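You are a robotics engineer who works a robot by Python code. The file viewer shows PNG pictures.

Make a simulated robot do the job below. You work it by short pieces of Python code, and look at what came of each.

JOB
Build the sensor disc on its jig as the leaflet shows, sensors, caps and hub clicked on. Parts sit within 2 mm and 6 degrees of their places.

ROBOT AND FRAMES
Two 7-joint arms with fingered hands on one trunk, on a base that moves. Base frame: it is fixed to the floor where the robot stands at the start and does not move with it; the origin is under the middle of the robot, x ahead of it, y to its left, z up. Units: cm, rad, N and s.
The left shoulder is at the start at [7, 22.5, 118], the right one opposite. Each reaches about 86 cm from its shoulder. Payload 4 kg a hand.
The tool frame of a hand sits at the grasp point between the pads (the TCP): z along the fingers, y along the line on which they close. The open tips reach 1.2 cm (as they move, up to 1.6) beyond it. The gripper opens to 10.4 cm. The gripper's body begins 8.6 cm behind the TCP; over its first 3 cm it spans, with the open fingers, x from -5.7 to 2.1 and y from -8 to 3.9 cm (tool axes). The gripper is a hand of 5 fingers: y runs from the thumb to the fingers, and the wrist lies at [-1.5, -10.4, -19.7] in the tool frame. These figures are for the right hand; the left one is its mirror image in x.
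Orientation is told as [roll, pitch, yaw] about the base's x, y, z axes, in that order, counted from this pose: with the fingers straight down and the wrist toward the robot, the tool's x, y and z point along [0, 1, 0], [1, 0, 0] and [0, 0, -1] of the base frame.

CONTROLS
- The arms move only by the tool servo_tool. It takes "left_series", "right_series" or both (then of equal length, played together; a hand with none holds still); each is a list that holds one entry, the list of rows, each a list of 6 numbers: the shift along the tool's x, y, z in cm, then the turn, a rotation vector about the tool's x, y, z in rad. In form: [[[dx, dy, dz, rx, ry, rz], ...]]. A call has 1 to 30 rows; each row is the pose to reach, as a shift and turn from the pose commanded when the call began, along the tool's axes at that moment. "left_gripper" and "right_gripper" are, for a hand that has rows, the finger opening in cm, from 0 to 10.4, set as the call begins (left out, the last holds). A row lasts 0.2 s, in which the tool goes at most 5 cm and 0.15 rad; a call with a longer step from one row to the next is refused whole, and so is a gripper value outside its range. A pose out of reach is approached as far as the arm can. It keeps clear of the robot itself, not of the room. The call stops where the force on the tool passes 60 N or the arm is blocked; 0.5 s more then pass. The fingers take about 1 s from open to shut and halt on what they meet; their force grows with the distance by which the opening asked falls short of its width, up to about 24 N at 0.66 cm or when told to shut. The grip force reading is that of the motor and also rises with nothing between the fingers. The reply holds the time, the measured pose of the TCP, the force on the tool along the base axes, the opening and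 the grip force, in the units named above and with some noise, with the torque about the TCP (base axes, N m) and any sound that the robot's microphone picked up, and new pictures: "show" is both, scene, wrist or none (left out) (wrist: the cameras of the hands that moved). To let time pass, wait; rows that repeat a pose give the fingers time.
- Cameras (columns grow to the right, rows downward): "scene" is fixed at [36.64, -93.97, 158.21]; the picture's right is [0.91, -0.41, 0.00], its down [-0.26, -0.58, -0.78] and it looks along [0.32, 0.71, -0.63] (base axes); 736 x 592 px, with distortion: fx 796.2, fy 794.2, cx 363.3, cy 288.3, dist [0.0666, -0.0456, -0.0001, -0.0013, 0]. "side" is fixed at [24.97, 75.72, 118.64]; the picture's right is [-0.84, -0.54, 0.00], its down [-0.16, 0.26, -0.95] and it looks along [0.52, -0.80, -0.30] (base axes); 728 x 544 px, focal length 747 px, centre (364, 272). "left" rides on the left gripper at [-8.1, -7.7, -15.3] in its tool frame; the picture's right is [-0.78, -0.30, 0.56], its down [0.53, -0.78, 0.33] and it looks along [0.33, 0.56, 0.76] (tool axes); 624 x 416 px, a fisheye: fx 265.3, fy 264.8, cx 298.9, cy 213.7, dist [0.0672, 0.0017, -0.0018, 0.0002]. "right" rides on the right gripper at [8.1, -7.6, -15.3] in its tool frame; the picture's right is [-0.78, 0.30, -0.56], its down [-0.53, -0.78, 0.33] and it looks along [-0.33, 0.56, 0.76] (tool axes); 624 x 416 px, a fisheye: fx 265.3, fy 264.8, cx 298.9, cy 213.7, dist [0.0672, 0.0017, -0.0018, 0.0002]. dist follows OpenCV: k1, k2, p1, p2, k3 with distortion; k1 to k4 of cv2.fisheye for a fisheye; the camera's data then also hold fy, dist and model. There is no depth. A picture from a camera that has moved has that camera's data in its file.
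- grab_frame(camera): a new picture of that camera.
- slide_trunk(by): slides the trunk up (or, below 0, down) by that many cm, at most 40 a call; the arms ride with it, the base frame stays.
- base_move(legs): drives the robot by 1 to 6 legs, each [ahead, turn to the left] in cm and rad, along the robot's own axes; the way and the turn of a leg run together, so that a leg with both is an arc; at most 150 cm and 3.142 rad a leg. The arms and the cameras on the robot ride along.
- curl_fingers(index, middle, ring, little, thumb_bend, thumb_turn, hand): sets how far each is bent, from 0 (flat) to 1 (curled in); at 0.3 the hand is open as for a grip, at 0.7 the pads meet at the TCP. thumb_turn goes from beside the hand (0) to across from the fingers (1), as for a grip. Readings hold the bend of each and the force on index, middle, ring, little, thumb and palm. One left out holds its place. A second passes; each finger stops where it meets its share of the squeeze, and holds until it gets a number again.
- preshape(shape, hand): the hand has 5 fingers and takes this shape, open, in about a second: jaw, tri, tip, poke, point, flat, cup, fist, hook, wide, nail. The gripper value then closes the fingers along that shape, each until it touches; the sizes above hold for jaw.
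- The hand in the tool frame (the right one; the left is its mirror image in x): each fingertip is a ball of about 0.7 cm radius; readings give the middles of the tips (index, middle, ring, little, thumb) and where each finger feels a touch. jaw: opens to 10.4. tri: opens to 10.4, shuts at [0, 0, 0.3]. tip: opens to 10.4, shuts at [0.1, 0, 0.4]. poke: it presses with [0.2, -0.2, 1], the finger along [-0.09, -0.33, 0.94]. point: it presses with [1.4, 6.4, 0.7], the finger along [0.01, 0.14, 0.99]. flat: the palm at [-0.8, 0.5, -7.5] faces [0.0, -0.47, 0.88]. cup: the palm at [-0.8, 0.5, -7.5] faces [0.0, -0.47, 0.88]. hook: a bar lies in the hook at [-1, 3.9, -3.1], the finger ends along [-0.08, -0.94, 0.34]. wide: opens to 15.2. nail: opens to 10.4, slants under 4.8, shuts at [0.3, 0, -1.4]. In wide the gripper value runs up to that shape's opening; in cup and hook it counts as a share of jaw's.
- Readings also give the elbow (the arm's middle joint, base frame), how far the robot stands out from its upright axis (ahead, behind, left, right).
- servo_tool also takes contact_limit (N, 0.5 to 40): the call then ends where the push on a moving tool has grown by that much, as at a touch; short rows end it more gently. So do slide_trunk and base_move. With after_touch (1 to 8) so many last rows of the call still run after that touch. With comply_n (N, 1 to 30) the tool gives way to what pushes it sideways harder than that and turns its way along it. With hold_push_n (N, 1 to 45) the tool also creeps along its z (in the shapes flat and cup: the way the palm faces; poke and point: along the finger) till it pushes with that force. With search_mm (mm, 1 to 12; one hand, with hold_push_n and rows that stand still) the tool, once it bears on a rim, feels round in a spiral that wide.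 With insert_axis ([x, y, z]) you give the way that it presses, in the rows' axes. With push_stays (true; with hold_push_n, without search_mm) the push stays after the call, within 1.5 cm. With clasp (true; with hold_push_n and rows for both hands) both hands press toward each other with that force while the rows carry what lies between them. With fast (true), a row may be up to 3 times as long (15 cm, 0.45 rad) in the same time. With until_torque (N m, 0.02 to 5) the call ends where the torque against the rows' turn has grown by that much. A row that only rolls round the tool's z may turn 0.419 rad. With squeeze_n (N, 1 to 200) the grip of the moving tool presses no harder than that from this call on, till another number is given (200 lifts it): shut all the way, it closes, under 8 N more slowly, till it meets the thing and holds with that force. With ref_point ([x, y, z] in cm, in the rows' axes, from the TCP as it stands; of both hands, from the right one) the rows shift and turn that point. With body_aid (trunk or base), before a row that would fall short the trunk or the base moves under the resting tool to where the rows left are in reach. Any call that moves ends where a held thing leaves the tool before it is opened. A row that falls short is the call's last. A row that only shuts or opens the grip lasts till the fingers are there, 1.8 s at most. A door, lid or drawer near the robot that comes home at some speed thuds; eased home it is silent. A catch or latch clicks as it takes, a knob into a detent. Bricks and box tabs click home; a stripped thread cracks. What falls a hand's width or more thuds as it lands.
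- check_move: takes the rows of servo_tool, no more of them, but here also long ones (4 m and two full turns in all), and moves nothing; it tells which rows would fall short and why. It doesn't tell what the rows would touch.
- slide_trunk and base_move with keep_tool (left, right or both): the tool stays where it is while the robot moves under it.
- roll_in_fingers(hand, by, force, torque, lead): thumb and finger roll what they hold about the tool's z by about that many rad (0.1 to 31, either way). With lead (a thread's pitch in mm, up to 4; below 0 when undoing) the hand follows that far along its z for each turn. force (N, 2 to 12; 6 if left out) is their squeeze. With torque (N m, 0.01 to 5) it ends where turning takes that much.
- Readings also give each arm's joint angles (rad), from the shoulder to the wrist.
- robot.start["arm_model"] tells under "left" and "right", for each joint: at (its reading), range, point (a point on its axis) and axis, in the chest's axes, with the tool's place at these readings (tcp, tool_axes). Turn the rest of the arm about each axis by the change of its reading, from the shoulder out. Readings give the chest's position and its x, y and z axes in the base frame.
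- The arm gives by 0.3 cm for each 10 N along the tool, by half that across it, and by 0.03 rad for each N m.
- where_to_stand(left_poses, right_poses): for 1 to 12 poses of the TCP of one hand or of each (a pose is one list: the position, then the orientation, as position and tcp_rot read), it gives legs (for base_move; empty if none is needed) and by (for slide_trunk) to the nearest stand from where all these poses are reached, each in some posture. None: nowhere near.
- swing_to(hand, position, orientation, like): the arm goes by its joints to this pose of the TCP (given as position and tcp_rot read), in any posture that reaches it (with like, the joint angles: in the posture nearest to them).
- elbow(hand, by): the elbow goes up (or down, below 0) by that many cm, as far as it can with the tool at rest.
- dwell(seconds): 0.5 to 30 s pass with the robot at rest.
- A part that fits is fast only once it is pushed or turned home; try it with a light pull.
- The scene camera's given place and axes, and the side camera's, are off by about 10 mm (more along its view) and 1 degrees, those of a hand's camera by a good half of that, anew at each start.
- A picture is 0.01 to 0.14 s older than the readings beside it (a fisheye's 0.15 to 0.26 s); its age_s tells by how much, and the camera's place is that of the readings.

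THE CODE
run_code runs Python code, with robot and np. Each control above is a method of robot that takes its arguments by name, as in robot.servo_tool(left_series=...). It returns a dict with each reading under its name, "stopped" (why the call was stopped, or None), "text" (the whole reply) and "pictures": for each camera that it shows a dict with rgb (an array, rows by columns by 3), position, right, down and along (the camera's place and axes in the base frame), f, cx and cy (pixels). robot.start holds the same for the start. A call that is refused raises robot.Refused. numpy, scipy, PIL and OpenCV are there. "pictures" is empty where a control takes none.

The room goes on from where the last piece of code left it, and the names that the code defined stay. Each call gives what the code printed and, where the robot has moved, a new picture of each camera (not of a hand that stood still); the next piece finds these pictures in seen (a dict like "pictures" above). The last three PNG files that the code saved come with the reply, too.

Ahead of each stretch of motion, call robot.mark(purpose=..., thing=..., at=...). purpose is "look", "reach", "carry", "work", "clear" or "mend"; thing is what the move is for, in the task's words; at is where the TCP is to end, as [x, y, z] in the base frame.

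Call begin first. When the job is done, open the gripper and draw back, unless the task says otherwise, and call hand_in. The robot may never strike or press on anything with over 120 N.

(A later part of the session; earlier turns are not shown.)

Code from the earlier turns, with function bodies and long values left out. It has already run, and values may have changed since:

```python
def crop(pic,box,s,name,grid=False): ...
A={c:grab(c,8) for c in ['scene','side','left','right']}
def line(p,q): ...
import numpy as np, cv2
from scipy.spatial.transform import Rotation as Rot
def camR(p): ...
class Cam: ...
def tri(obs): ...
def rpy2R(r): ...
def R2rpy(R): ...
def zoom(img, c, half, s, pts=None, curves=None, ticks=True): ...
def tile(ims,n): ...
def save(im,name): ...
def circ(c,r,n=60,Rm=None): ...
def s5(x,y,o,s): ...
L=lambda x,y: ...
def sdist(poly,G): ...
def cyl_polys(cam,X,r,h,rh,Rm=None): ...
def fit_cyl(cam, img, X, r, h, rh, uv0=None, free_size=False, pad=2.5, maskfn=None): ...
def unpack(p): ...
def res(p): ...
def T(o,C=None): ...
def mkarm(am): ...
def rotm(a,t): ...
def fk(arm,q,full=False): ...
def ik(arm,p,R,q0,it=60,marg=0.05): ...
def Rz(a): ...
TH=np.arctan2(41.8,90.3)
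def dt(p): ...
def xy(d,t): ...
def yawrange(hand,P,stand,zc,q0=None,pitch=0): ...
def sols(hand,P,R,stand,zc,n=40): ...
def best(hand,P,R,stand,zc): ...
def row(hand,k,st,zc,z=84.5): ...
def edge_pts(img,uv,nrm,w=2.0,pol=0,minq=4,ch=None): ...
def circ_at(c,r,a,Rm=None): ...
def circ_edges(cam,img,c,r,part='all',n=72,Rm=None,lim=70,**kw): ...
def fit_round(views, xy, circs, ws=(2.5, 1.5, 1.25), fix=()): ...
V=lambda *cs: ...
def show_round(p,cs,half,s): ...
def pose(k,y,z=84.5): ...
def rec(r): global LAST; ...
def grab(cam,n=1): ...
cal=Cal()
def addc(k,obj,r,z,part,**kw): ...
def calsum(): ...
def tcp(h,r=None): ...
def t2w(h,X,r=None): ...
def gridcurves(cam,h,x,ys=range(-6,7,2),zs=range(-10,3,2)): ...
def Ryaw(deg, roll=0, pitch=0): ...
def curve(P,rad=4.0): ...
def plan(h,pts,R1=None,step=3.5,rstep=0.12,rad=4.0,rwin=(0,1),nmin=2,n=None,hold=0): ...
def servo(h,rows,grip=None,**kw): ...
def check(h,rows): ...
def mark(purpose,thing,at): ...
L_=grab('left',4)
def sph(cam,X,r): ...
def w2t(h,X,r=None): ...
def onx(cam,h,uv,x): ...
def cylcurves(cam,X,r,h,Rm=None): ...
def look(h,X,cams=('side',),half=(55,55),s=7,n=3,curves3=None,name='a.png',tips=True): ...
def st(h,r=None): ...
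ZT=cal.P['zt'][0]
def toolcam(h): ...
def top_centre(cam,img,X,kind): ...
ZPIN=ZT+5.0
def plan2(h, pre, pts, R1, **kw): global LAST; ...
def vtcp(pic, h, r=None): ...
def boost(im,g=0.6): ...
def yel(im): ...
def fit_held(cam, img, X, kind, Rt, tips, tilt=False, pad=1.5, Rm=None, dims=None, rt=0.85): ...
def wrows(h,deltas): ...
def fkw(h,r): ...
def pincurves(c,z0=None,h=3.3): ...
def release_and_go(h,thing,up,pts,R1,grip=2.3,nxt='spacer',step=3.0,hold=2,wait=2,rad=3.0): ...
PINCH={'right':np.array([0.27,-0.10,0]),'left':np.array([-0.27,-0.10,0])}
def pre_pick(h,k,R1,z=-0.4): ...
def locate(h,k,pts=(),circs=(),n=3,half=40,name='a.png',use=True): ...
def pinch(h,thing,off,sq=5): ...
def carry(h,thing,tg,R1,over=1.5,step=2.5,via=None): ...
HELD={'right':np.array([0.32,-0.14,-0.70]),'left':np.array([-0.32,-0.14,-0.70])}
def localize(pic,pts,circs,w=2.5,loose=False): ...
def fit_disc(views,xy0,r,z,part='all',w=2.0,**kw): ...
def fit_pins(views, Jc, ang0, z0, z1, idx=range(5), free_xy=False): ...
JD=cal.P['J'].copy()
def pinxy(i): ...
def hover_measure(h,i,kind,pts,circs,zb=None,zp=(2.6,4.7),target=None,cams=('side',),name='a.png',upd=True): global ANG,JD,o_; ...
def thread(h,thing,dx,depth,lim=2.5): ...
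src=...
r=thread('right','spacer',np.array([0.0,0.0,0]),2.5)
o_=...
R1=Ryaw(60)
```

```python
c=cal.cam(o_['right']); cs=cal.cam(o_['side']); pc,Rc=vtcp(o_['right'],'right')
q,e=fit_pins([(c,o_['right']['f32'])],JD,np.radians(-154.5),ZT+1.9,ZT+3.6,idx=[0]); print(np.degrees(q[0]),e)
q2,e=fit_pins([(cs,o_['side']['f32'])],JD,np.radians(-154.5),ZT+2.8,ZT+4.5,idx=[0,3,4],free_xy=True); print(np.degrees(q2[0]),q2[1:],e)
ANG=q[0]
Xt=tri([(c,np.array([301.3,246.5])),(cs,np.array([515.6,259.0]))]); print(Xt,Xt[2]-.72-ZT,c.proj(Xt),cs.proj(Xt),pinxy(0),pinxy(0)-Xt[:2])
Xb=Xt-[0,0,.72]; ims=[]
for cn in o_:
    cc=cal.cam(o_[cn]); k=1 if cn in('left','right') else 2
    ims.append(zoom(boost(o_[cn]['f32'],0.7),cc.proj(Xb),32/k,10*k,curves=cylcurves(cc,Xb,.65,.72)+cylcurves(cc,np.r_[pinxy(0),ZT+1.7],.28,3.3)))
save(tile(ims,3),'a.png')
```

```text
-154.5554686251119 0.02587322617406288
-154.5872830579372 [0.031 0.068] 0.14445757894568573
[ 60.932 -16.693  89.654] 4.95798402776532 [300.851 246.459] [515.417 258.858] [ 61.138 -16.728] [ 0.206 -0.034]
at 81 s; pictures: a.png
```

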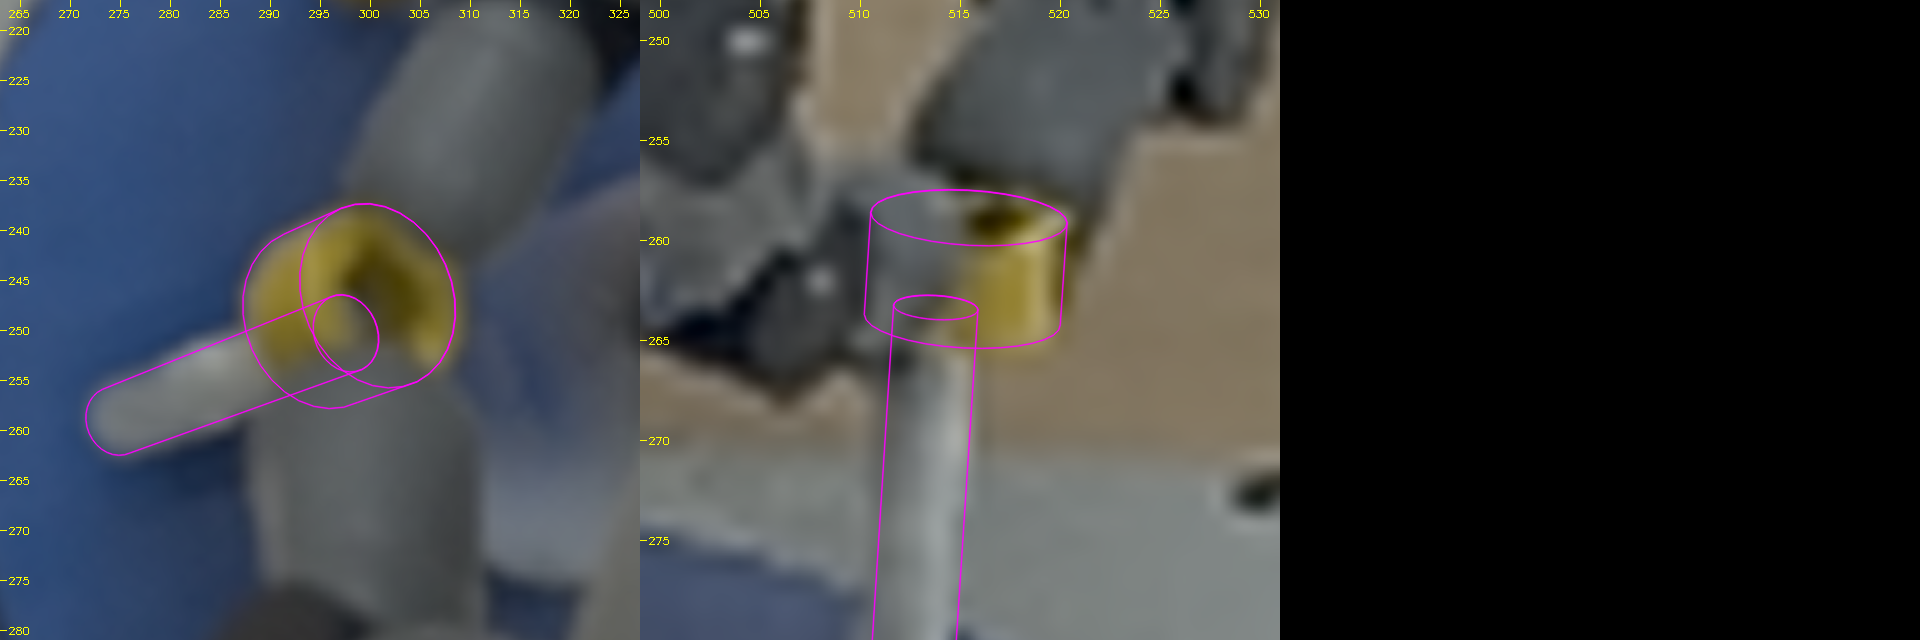

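```python
lib8=r'''
def servo(h,rows,grip=None,**kw):
    a={h+'_series':[rows]}
    if grip is not None: a[h+'_gripper']=float(grip)
    r=rec(robot.servo_tool(**a,**kw)); st(h,r); track(h,rows,r,kw); return r
def track(h,rows,r,kw={}):
    pm,Rm=tcp(h,r); p,R=CMD[h]; l=np.array(rows[-1],float)
    p=p+R@l[:3]; R=R@Rot.from_rotvec(l[3:]).as_matrix(); F=np.array(r.get(h+'_mean force',r[h+'_force']))
    if r['stopped'] is not None or 'search_mm' in kw or 'comply_n' in kw: p=pm.copy(); p[2]-=0.03*max(F[2],0)
    elif 'hold_push_n' in kw: p[2]=pm[2]-0.03*max(F[2],0)-0.1
    else:
        e=pm-p; print('   err',e.round(2)); 
        if abs(F[2])<2: p=p+(0.2 if np.abs(e).max()<0.6 else 1)*e
    R=R@Rot.from_rotvec(0.2*Rot.from_matrix(R.T@Rm).as_rotvec()).as_matrix()
    CMD[h]=(p,R); HIST.append((h,rows,kw,r['time']))
def plan(h,pts,R1=None,step=3.5,rstep=0.12,rad=4.0,rwin=(0,1),nmin=2,n=None,hold=0,pre=None):
    p0,Rc=CMD[h]; R1=Rc if R1 is None else R1; pre=pre or []
    ps=p0+Rc@np.array(pre[-1][:3]) if pre else p0
    C,s=curve([ps]+list(pts),rad); rv=Rot.from_matrix(Rc.T@R1).as_rotvec()
    for N in ([n] if n else range(nmin,31-hold-len(pre))):
        u=np.arange(1,N+1)/N; u=0.5*u+0.5*(0.5-0.5*np.cos(np.pi*u))
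        Pp=np.stack([np.interp(u*s[-1],s,C[:,j]) for j in range(3)],1)
        f=np.clip((u-rwin[0])/(rwin[1]-rwin[0]),0,1)
        rows=np.c_[(Pp-p0)@Rc,f[:,None]*rv]
        d=np.diff(np.vstack([pre[-1] if pre else np.zeros(6),rows]),axis=0)
        if np.linalg.norm(d[:,:3],axis=1).max()<=step and np.linalg.norm(d[:,3:],axis=1).max()<=rstep: break
    rows=rows.round(4).tolist()
    return pre+rows+[rows[-1]]*hold
def plan2(h,pre,pts,R1,**kw): return plan(h,pts,R1,pre=pre,**kw)
'''
open('lib8.py','w').write(lib8); exec(lib8)
CMD={h:tcp(h) for h in ('left','right')}; HIST=[]
r=thread('right','spacer',np.array([0.24,-0.02,0]),1.9)
o_=look('right',np.r_[pinxy(0),ZT+3.5],cams=('side',),half=(45,45),s=8,tips=False,n=1)
```

```text
right t=83.2 stop: None p [ 61.86 -16.69  86.44] rp [-0.002  0.004] yaw 60.02 F [0.1, 0.7, 1.0] mF None open 0.74 gf 4.8 ff [3.8, 0.0, 0.0, 0.0, 3.9, 0.0] tips [ 0.45  0.96 -1.43] [ 0.33 -1.23 -1.48] q [ 1.18  0.4  -1.7   1.7   1.18 -0.71 -0.03]
   >> ['right_touch: [[0.45, 0.48, -1.37], -, -, -, [0.4, -0.71, -1.32]]']
   err [ 0.16 -0.08  0.04]
at 83 s; pictures: scene, right, side, a.png
```

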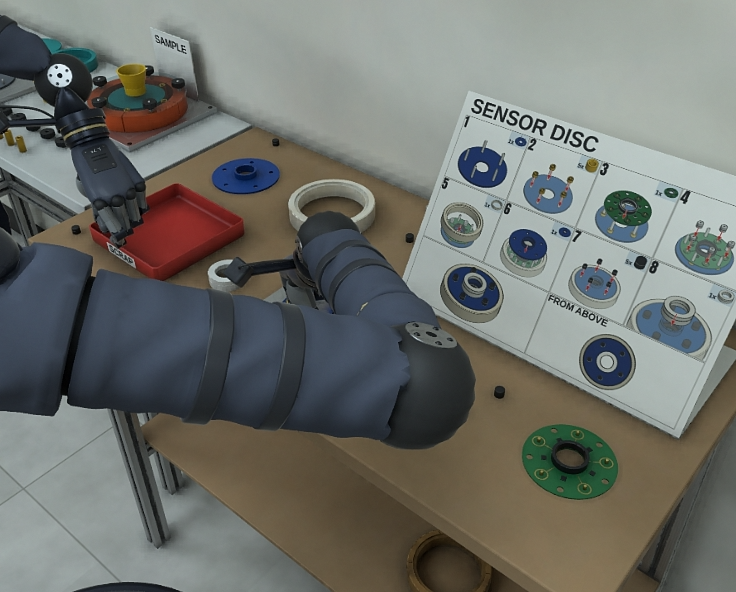

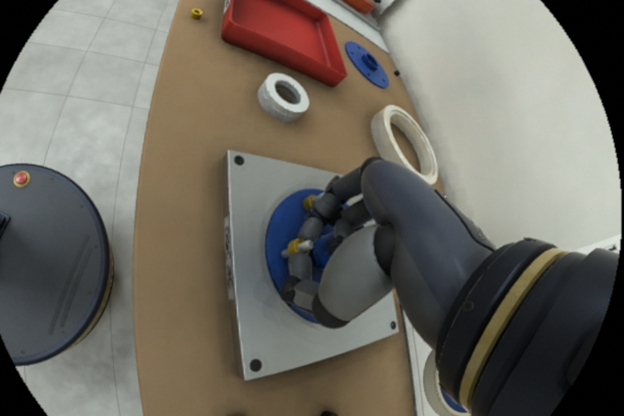

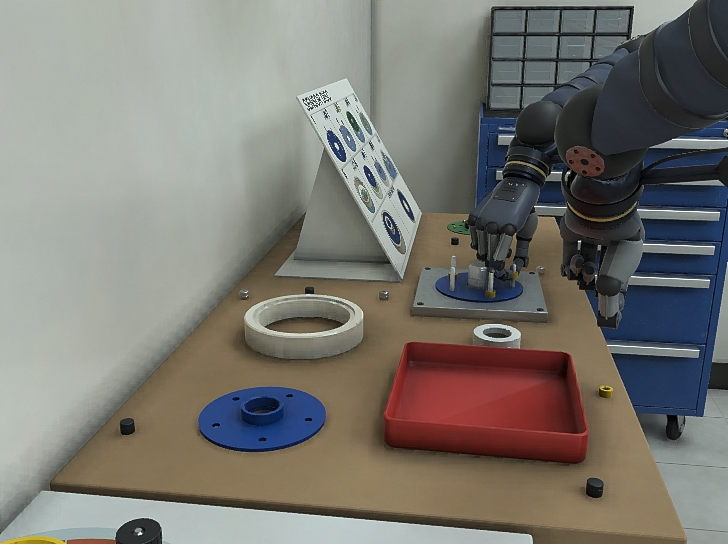

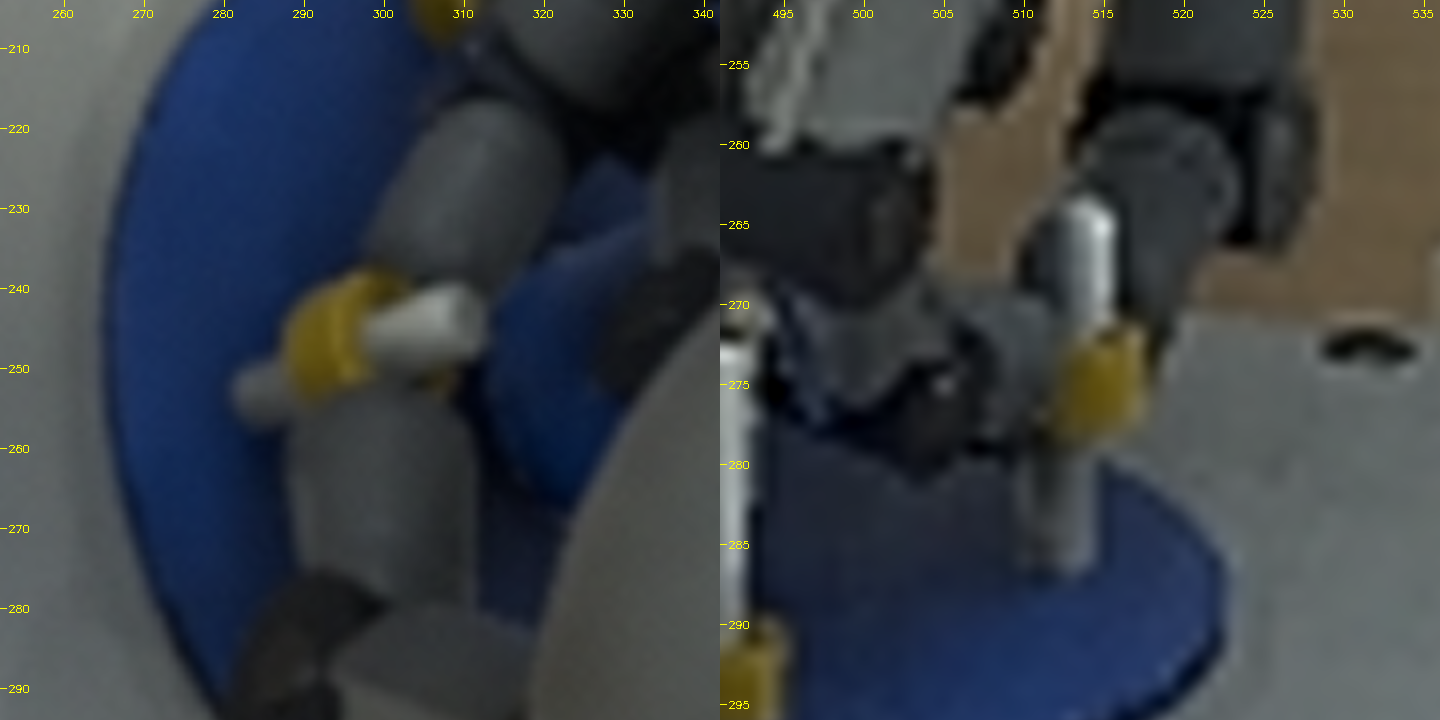

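```python
cal.solve(); calsum(); ZT=cal.P['zt'][0]
def ortho(cam,img,c,z,half,s):
    # top view in table axes: up = +d, left = +t
    g=(np.arange(int(2*half*s))+0.5)/s-half; tt,dd=np.meshgrid(-g,-g)
    X=np.stack([dd,tt,0*dd],-1)@Rz(TH).T+np.r_[c[:2],z]; uv=cam.proj(X).astype(np.float32)
    return np.clip(cv2.remap(np.ascontiguousarray(img,dtype=np.float32),uv[...,0],uv[...,1],cv2.INTER_CUBIC),0,255).astype(np.uint8)
cs=cal.cam(A['scene']); bc=cal.P['board']
holes_uv=[(553.6,430.2),(598.8,444.2),(604.6,481),(559.7,489.2),(529,456.3)]
def blob(img,uv,rad,fn):
    u=np.array(uv,float)
    for i in range(4):
        gx,gy=np.meshgrid(np.arange(int(u[0])-8,int(u[0])+10),np.arange(int(u[1])-8,int(u[1])+10)); w=fn(img[gy,gx])*(np.hypot(gx-u[0],gy-u[1])<rad)
        u=np.array([(w*gx).sum(),(w*gy).sum()])/w.sum()
    return u
Hh=np.array([cs.onz(blob(A['scene']['f32'],u,5.5,lambda I:np.clip(I[...,0]-50,0,None)),ZT+0.07) for u in holes_uv])
def polar(P,c): d=np.asarray(P)[:,:2]-c; return np.linalg.norm(d,axis=1),np.degrees(np.arctan2(d[:,1],d[:,0])-TH)
print(Hh.mean(0)[:2]-bc,polar(Hh,Hh.mean(0)[:2]))
St=np.array([cs.onz(np.array(u),ZT+0.13) for u in [(577.0,434.3),(606,462.3),(584.2,488.3),(541,474),(538.2,440.7)]]); print(polar(St,St.mean(0)[:2]))
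print('pins',np.degrees(ANG-TH)+np.arange(5)*72)
ims=[ortho(cs,A['scene']['f32'],bc,ZT+.13,6,50),zoom(A['scene']['rgb'],(595,472),(25,25),12)]
# tray near the last spacer
cl=cal.cam(L_); sd=cal.cam(A['side']); l0=cal.cam(A['left'])
for z in (2.8,):
    ims+= [ortho(l0,A['left']['f32'],cal.P['Y5'],ZT+z,10,30),ortho(cl,L_['f32'],cal.P['Y5'],ZT+z,10,30),ortho(sd,A['side']['f32'],cal.P['Y5'],ZT+z,10,30),ortho(cs,A['scene']['f32'],cal.P['Y5'],ZT+z,10,30)]
for im in ims[2:]:
    cv2.circle(im,(300,300),20,(255,255,0),1)
    for k in (3,4): cv2.line(im,(0,300-30*k),(600,300-30*k),(0,255,255),1)
save(tile(ims,3),'a.png')
```

```text
cam_scene [ 0.007 -0.003  0.016 -0.063  0.919  0.769] [0.001 0.001 0.001 0.089 0.079 0.082]
cam_side [-0.003 -0.003 -0.001 -0.401 -0.488  0.581] [0.    0.001 0.001 0.089 0.058 0.094]
cam_left [ 0.003  0.003 -0.002  0.55  -0.607  0.583] [0.001 0.001 0.001 0.048 0.058 0.059]
cam_right [-0.     0.01  -0.006  0.009  0.619 -0.803] [0.001 0.001 0.001 0.036 0.032 0.043]
zt [83.977] [0.049]
J [ 65.192 -14.797] [0.024 0.025]
bF [5.963 1.673] [0.01  0.015]
gF [5.317 0.113] [0.013 0.02 ]
[-0.027 -0.043] (array([4.502, 4.49 , 4.477, 4.487, 4.487]), array([  52.179,  -19.94 ,  -91.865, -163.729,  124.298]))
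(array([4.079, 4.094, 4.094, 4.101, 4.105]), array([  16.147,  -55.544, -127.799, -199.567,   88.057]))
pins [-179.395 -107.395  -35.395   36.605  108.605]
at 83 s; pictures: a.png
```

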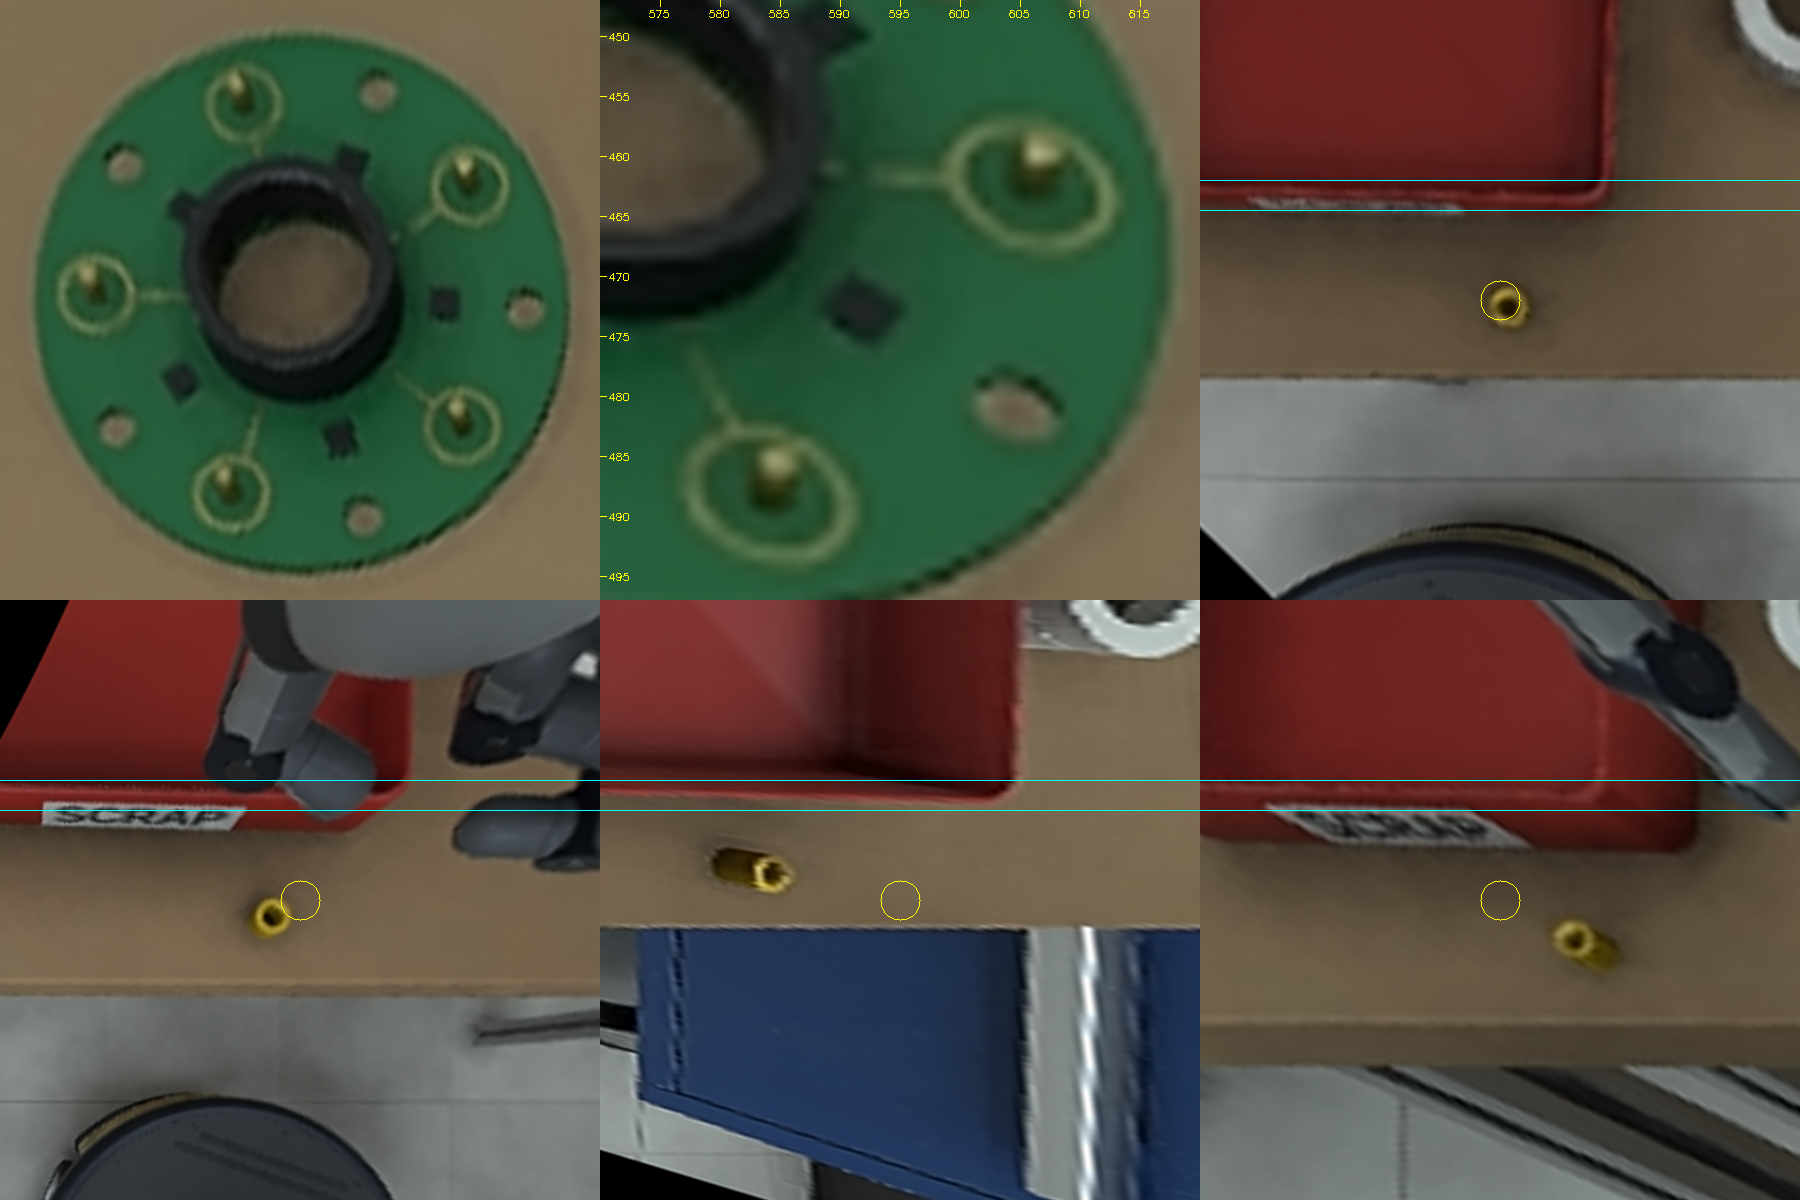

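```python
R1=Ryaw(32); tg=np.r_[cal.P['board'],ZT+7]
release_and_go('right','spacer',3.2,[tg],R1,nxt='board',step=4,hold=0)
r=rec(robot.preshape(shape='tri',hand='right')); st('right'); print(r['right_fingertips'])
RL=Ryaw(-108,roll=10,pitch=0)
PINCH['left']=np.array([-0.15,-0.10,0]); TIPZ=-1.42
tg=np.r_[cal.P['Y5'],ZT+0.7+0.35]-RL@(PINCH['left']+[0,0,TIPZ])
rows=plan('left',[tg+[0,0,4],tg],RL,step=1.6,rwin=(0,0.6),hold=2); print(check('left',rows))
mark('reach','spacer',tg); r=servo('left',rows)
o_=look('left',cal.mid('Y5'),cams=('side','scene'),curves3=lambda c:cylcurves(c,cal.bottom('Y5'),.65,.72),half=(55,55),s=6)
```

```text
right t=85.3 stop: None p [ 61.76 -16.57  89.66] rp [-0.002  0.004] yaw 60.02 F [0.2, -0.2, 0.6] mF None open 2.24 gf 0.0 ff [0.0, 0.0, 0.1, 0.0, 0.1, 0.0] tips [ 0.29  1.95 -1.34] [ 0.15 -2.06 -1.53] q [ 1.24  0.41 -1.68  1.76  1.22 -0.75  0.  ]
   err [0.03 0.06 0.05]
right t=88.4 stop: None p [ 81.85 -49.37  91.01] rp [0.002 0.004] yaw 32.00 F [-0.2, 0.6, -0.2] mF None open 2.24 gf 0.0 ff [0.0, 0.1, 0.0, 0.1, 0.1, 0.1] tips [ 0.29  1.95 -1.34] [ 0.15 -2.06 -1.53] q [ 1.21  0.92 -1.47  1.31  1.82 -0.8  -0.72]
   err [0.09 0.1  0.03]
right t=89.3 stop: None p [ 81.85 -49.36  91.04] rp [0.003 0.004] yaw 31.88 F [-0.6, -0.6, -0.2] mF None open 9.4 gf 0.0 ff [0.0, 0.1, 0.1, 0.0, 0.0, 0.0] tips [0.79 5.84 0.36] [ 0.17 -5.79  0.21] q [ 1.21  0.92 -1.47  1.31  1.82 -0.8  -0.72]
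[[0.79, 5.84, 0.36], [-0.9, 5.25, 0.44], [-2.47, -0.67, -5.56], [-3.67, -0.79, -6.2], [0.17, -5.79, 0.21]]
every row is in reach
left fingertips at the last pose, as now bent (base frame): [[42.3, 3.2, 84.9], [42.6, 5.5, 88.4], [44.0, 6.0, 89.5], [44.9, 6.2, 90.3], [41.9, 7.0, 85.1]]
left t=91.3 stop: None p [42.6   5.15 83.68] rp [0.176 0.001] yaw -108.38 F [0.7, 0.3, 0.4] mF [-0.13, 0.11, -0.55] open 2.37 gf 0.1 ff [0.1, 0.0, 0.0, 0.0, 0.1, 0.1] tips [-0.16  1.84 -1.35] [-0.18 -1.9  -1.48] q [ 0.63  1.58 -1.54  2.17  1.81 -0.38 -1.51]
   err [-0.02  0.13  0.03]
at 93 s; pictures: scene, right, left, side, a.png
```

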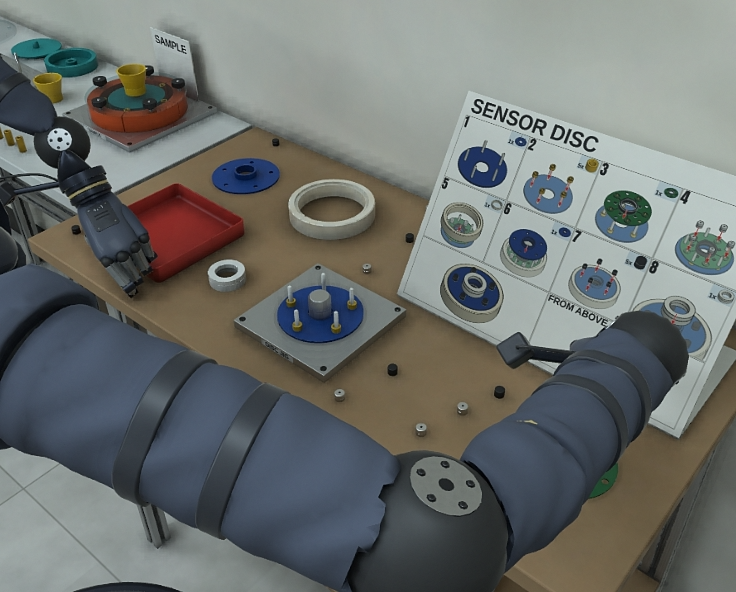

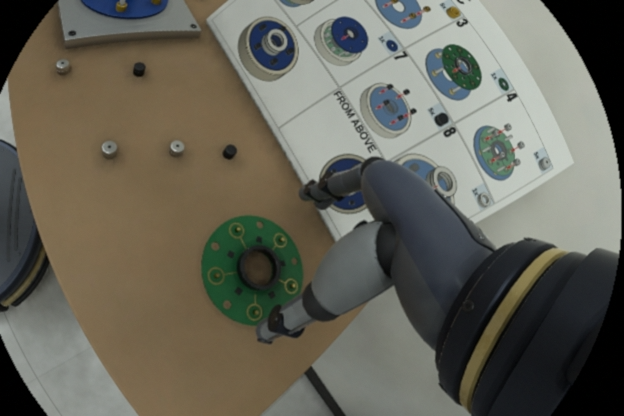

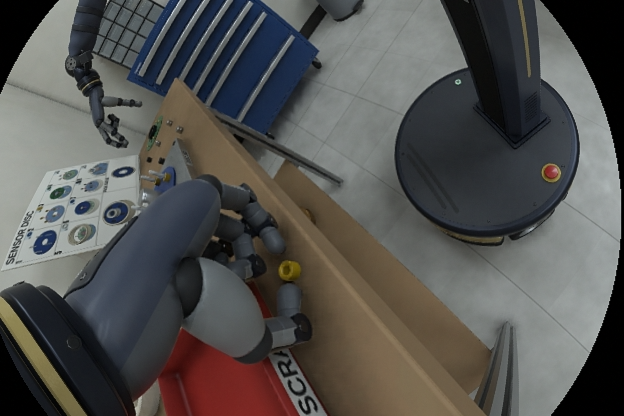

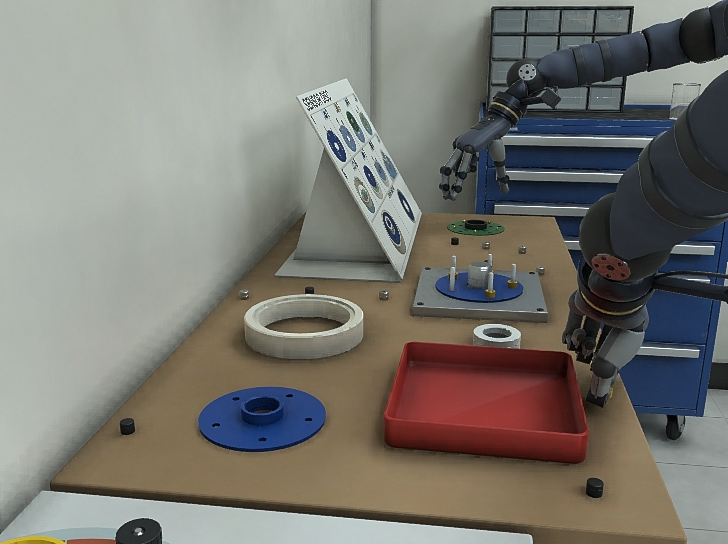

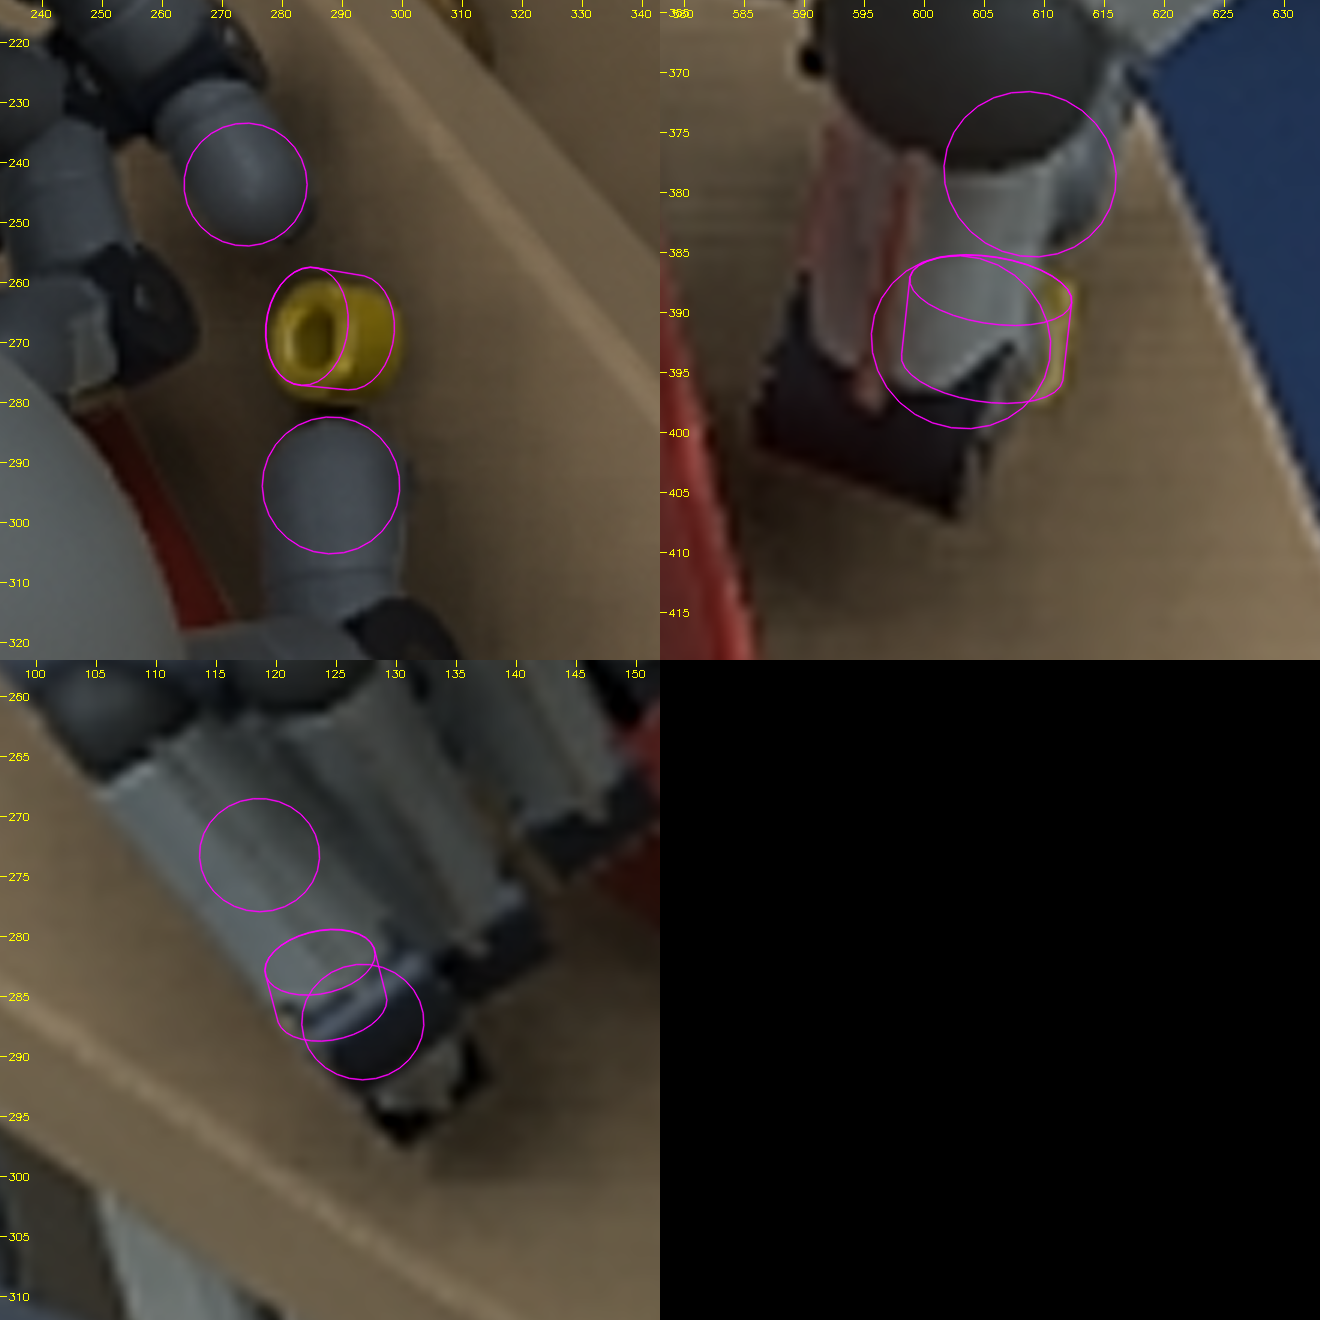

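```python
p=o_['left']; v=cal.addview(p); c=cal.cam(p)
X,Q,e=fit_held(c,p['f32'],cal.bottom('Y5'),'Y',None,t2w('left',np.array(LAST['left_fingertips'])[[0,4]]),pad=3); v['pts']['Y5']=c.proj(X+[0,0,.36])
cal.measure(v,['C1','C2','S1','S2'],[]); cal.solve(5); cal.report(v)
RB_=grab('right',4); RBlog=LAST; v=localize(RB_,['C1','C2','S1','S2','S3','K1','K2'],['gF','gN','gC']); calsum()
Sc=grab('scene',4); Sd=grab('side',4)
def disc_state(views,zp=(2.7,4.7),idx=range(5),part='far'):
    global JD,ANG
    ZT=cal.P['zt'][0]; C,r=cal.circle('bF')
    JD=fit_disc(views,JD,r,C[2],part,lim=110); q,e=fit_pins(views,JD,ANG,ZT+zp[0],ZT+zp[1],idx=idx); ANG=q[0]
    print('disc',JD,JD-cal.P['J'],'ang',np.degrees(ANG).round(2),round(e,2))
JD=cal.P['J'].copy(); disc_state([(cal.cam(Sc),Sc['f32']),(cal.cam(Sd),Sd['f32'])])
pinch('left','spacer',PINCH['left'][:2]+[-0.06,0])
hL=w2t('left',np.r_[cal.P['Y5'],cal.P['zt'][0]]); print(hL)
```

```text
18 left [-0.001 -0.     0.    -0.002 -0.059  0.032] Y5(-0.0,-0.1) C1(1.1,0.3) C2(0.2,-0.0) S1(-0.2,-0.0) S2(-0.2,-0.1) 
19 right [ 0.001  0.001  0.001 -0.047  0.001  0.108] C1(-0.2,-0.1) C2(0.1,0.0) S1(-0.5,-0.3) S2(-0.1,-0.1) S3(-0.0,-0.0) K1(-0.1,0.0) K2(0.2,0.0) gF:0.16 gN:0.12 gC:0.19
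cam_scene [ 0.007 -0.004  0.015  0.036  0.932  0.729] [0.001 0.001 0.001 0.084 0.078 0.076]
cam_side [-0.003 -0.003 -0.001 -0.38  -0.494  0.421] [0.    0.001 0.    0.079 0.057 0.087]
cam_left [ 0.002  0.003 -0.002  0.503 -0.685  0.549] [0.001 0.001 0.001 0.045 0.051 0.057]
cam_right [ 0.001  0.009 -0.006  0.034  0.607 -0.836] [0.001 0.001 0.001 0.035 0.032 0.043]
zt [83.98] [0.048]
J [ 65.192 -14.767] [0.023 0.024]
bF [5.97  1.674] [0.009 0.015]
gF [5.316 0.109] [0.011 0.02 ]
disc [ 65.231 -14.685] [0.04  0.081] ang -155.08 0.16
left t=99.3 stop: None p [42.61  5.15 83.39] rp [0.177 0.   ] yaw -108.38 F [2.2, 0.6, 3.8] mF [0.2, -0.48, 1.2] open 2.33 gf 0.1 ff [3.5, 0.0, 0.0, 0.0, 0.0, 0.1] tips [-0.16  1.84 -1.35] [-0.18 -1.9  -1.48] q [ 0.62  1.57 -1.54  2.17  1.82 -0.37 -1.52]
   >> ['left_touch: [[-0.64, 1.37, -0.71], -, -, -, -]']
left t=100.9 stop: None p [42.56  5.17 83.36] rp [0.176 0.001] yaw -108.38 F [-0.6, 0.0, 2.2] mF [0.37, -0.85, 3.01] open 0.99 gf 5.0 ff [5.1, 0.0, 0.1, 0.1, 3.1, 0.0] tips [-0.37  1.01 -1.53] [-0.34 -1.35 -1.6 ] q [ 0.62  1.57 -1.54  2.17  1.81 -0.37 -1.51]
   >> ['left_touch: [[-0.39, 0.8, -1.15], -, -, -, [-0.35, -0.73, -1.53]]']
[-0.274  0.015 -0.678]
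at 101 s; pictures: scene, left, side
```

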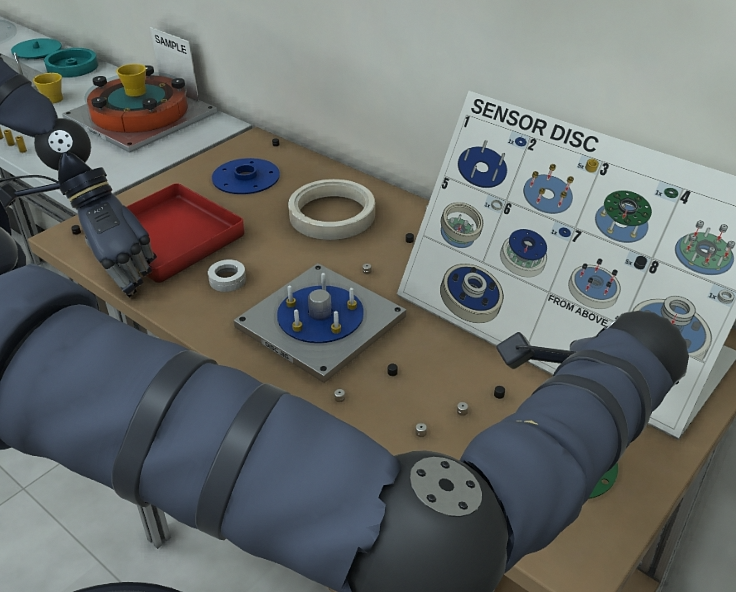

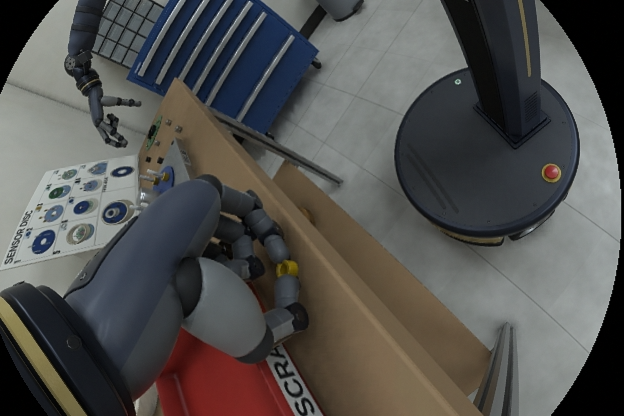

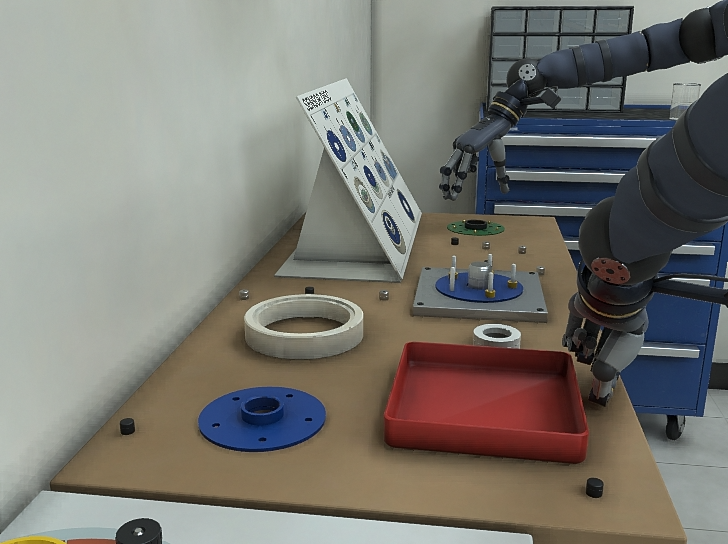

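```python
HELD['left']=np.array([-0.42,-0.16,-0.66]); ZT=cal.P['zt'][0]; ZPIN=ZT+5.0
R1=Ryaw(-62,roll=10); carry('left','spacer',np.r_[pinxy(3),ZPIN+0.55]-R1@HELD['left'],R1,step=3.2,over=2)
dx,Xb=hover_measure('left',3,'Y',['K0','K1','C1','S1'],['bN'],upd=False,cams=('scene','side'))
```

```text
left t=105.1 stop: None p [ 67.86 -10.41  89.06] rp [0.178 0.005] yaw -62.14 F [0.4, -0.3, 0.0] mF [0.08, -0.17, -0.28] open 0.86 gf 2.9 ff [2.5, 0.0, 0.0, 0.1, 2.4, 0.0] tips [-0.35  0.99 -1.42] [-0.14 -1.38 -1.51] q [ 0.83  0.77 -1.22  1.97  0.61 -1.05  0.41]
   >> ['left_touch: [[-0.32, 0.59, -1.37], -, -, -, [-0.29, -0.66, -1.36]]']
   err [0.01 0.04 0.11]
20 left [-0.     0.    -0.    -0.035  0.055  0.009] K0(-0.1,0.1) K1(-0.3,0.3) C1(-0.3,0.1) S1(0.0,-0.1) bN:0.34
held in tool [-0.566 -0.019 -0.687] fit 8.4 bottom above table 5.68 move [0.008 0.115]
at 106 s; pictures: scene, left, side, a.png
```

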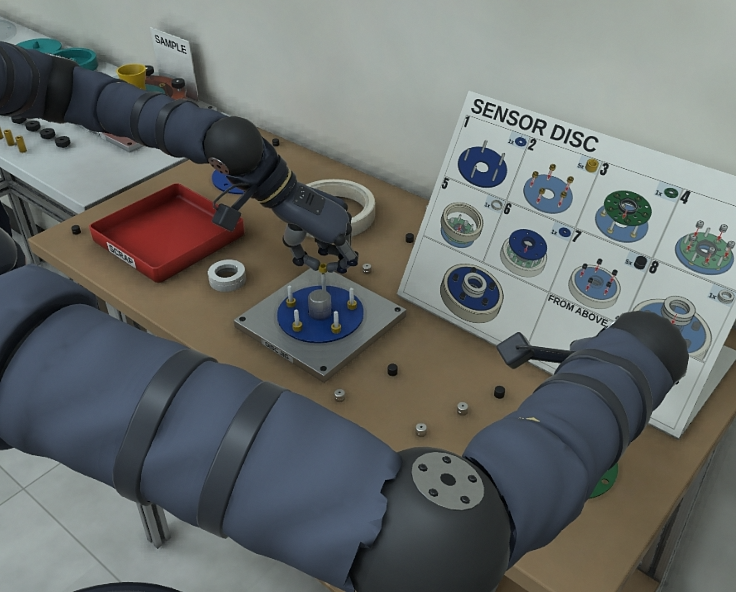

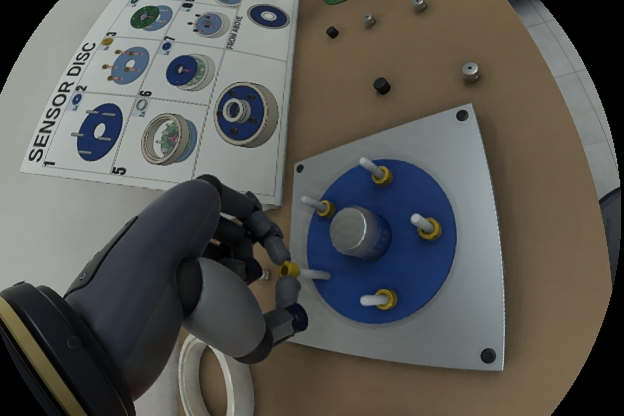

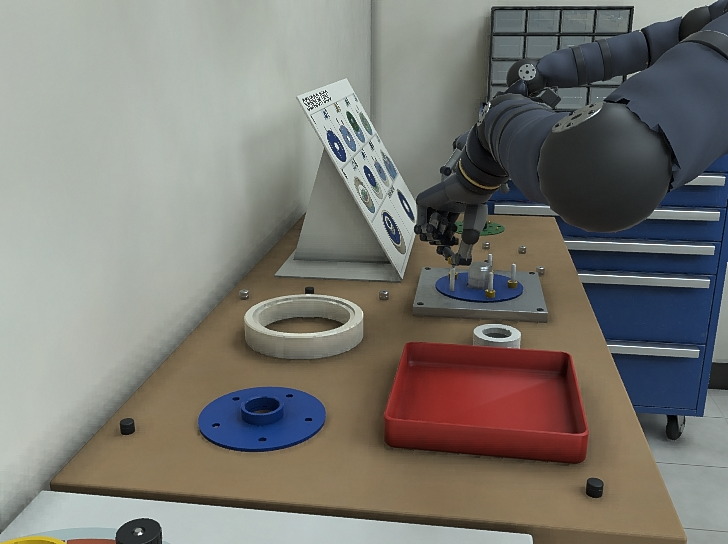

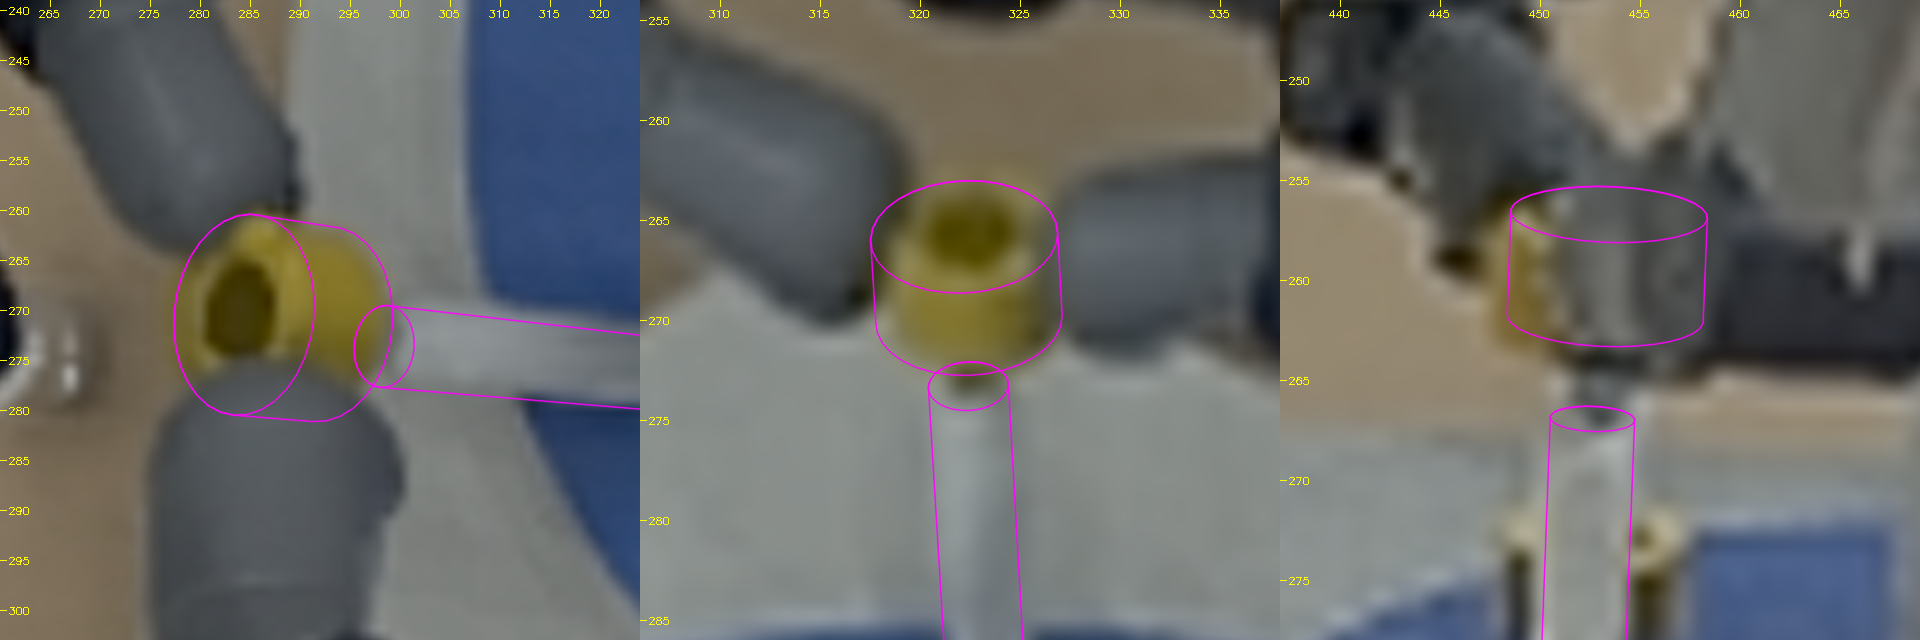

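```python
r=thread('left','spacer',np.array([-0.05,0.10,0]),3.3)
o_=look('left',np.r_[pinxy(3),ZT+3],cams=('scene',),half=(45,45),s=8,tips=False,n=1)
```

```text
left t=109.1 stop: None p [ 67.8  -10.43  85.66] rp [0.176 0.005] yaw -62.20 F [0.4, 0.4, 0.0] mF None open 0.86 gf 3.1 ff [2.8, 0.3, 0.1, 0.0, 2.6, 0.1] tips [-0.35  0.99 -1.42] [-0.14 -1.38 -1.51] q [ 0.78  0.75 -1.24  1.9   0.56 -0.98  0.41]
   >> ['left_touch: [[-0.38, 0.45, -1.28], [0.23, 0.04, -3.27], -, -, [-0.28, -0.69, -1.44]]']
   err [-0.01 -0.08 -0.01]
at 109 s; pictures: scene, left, side, a.png
```

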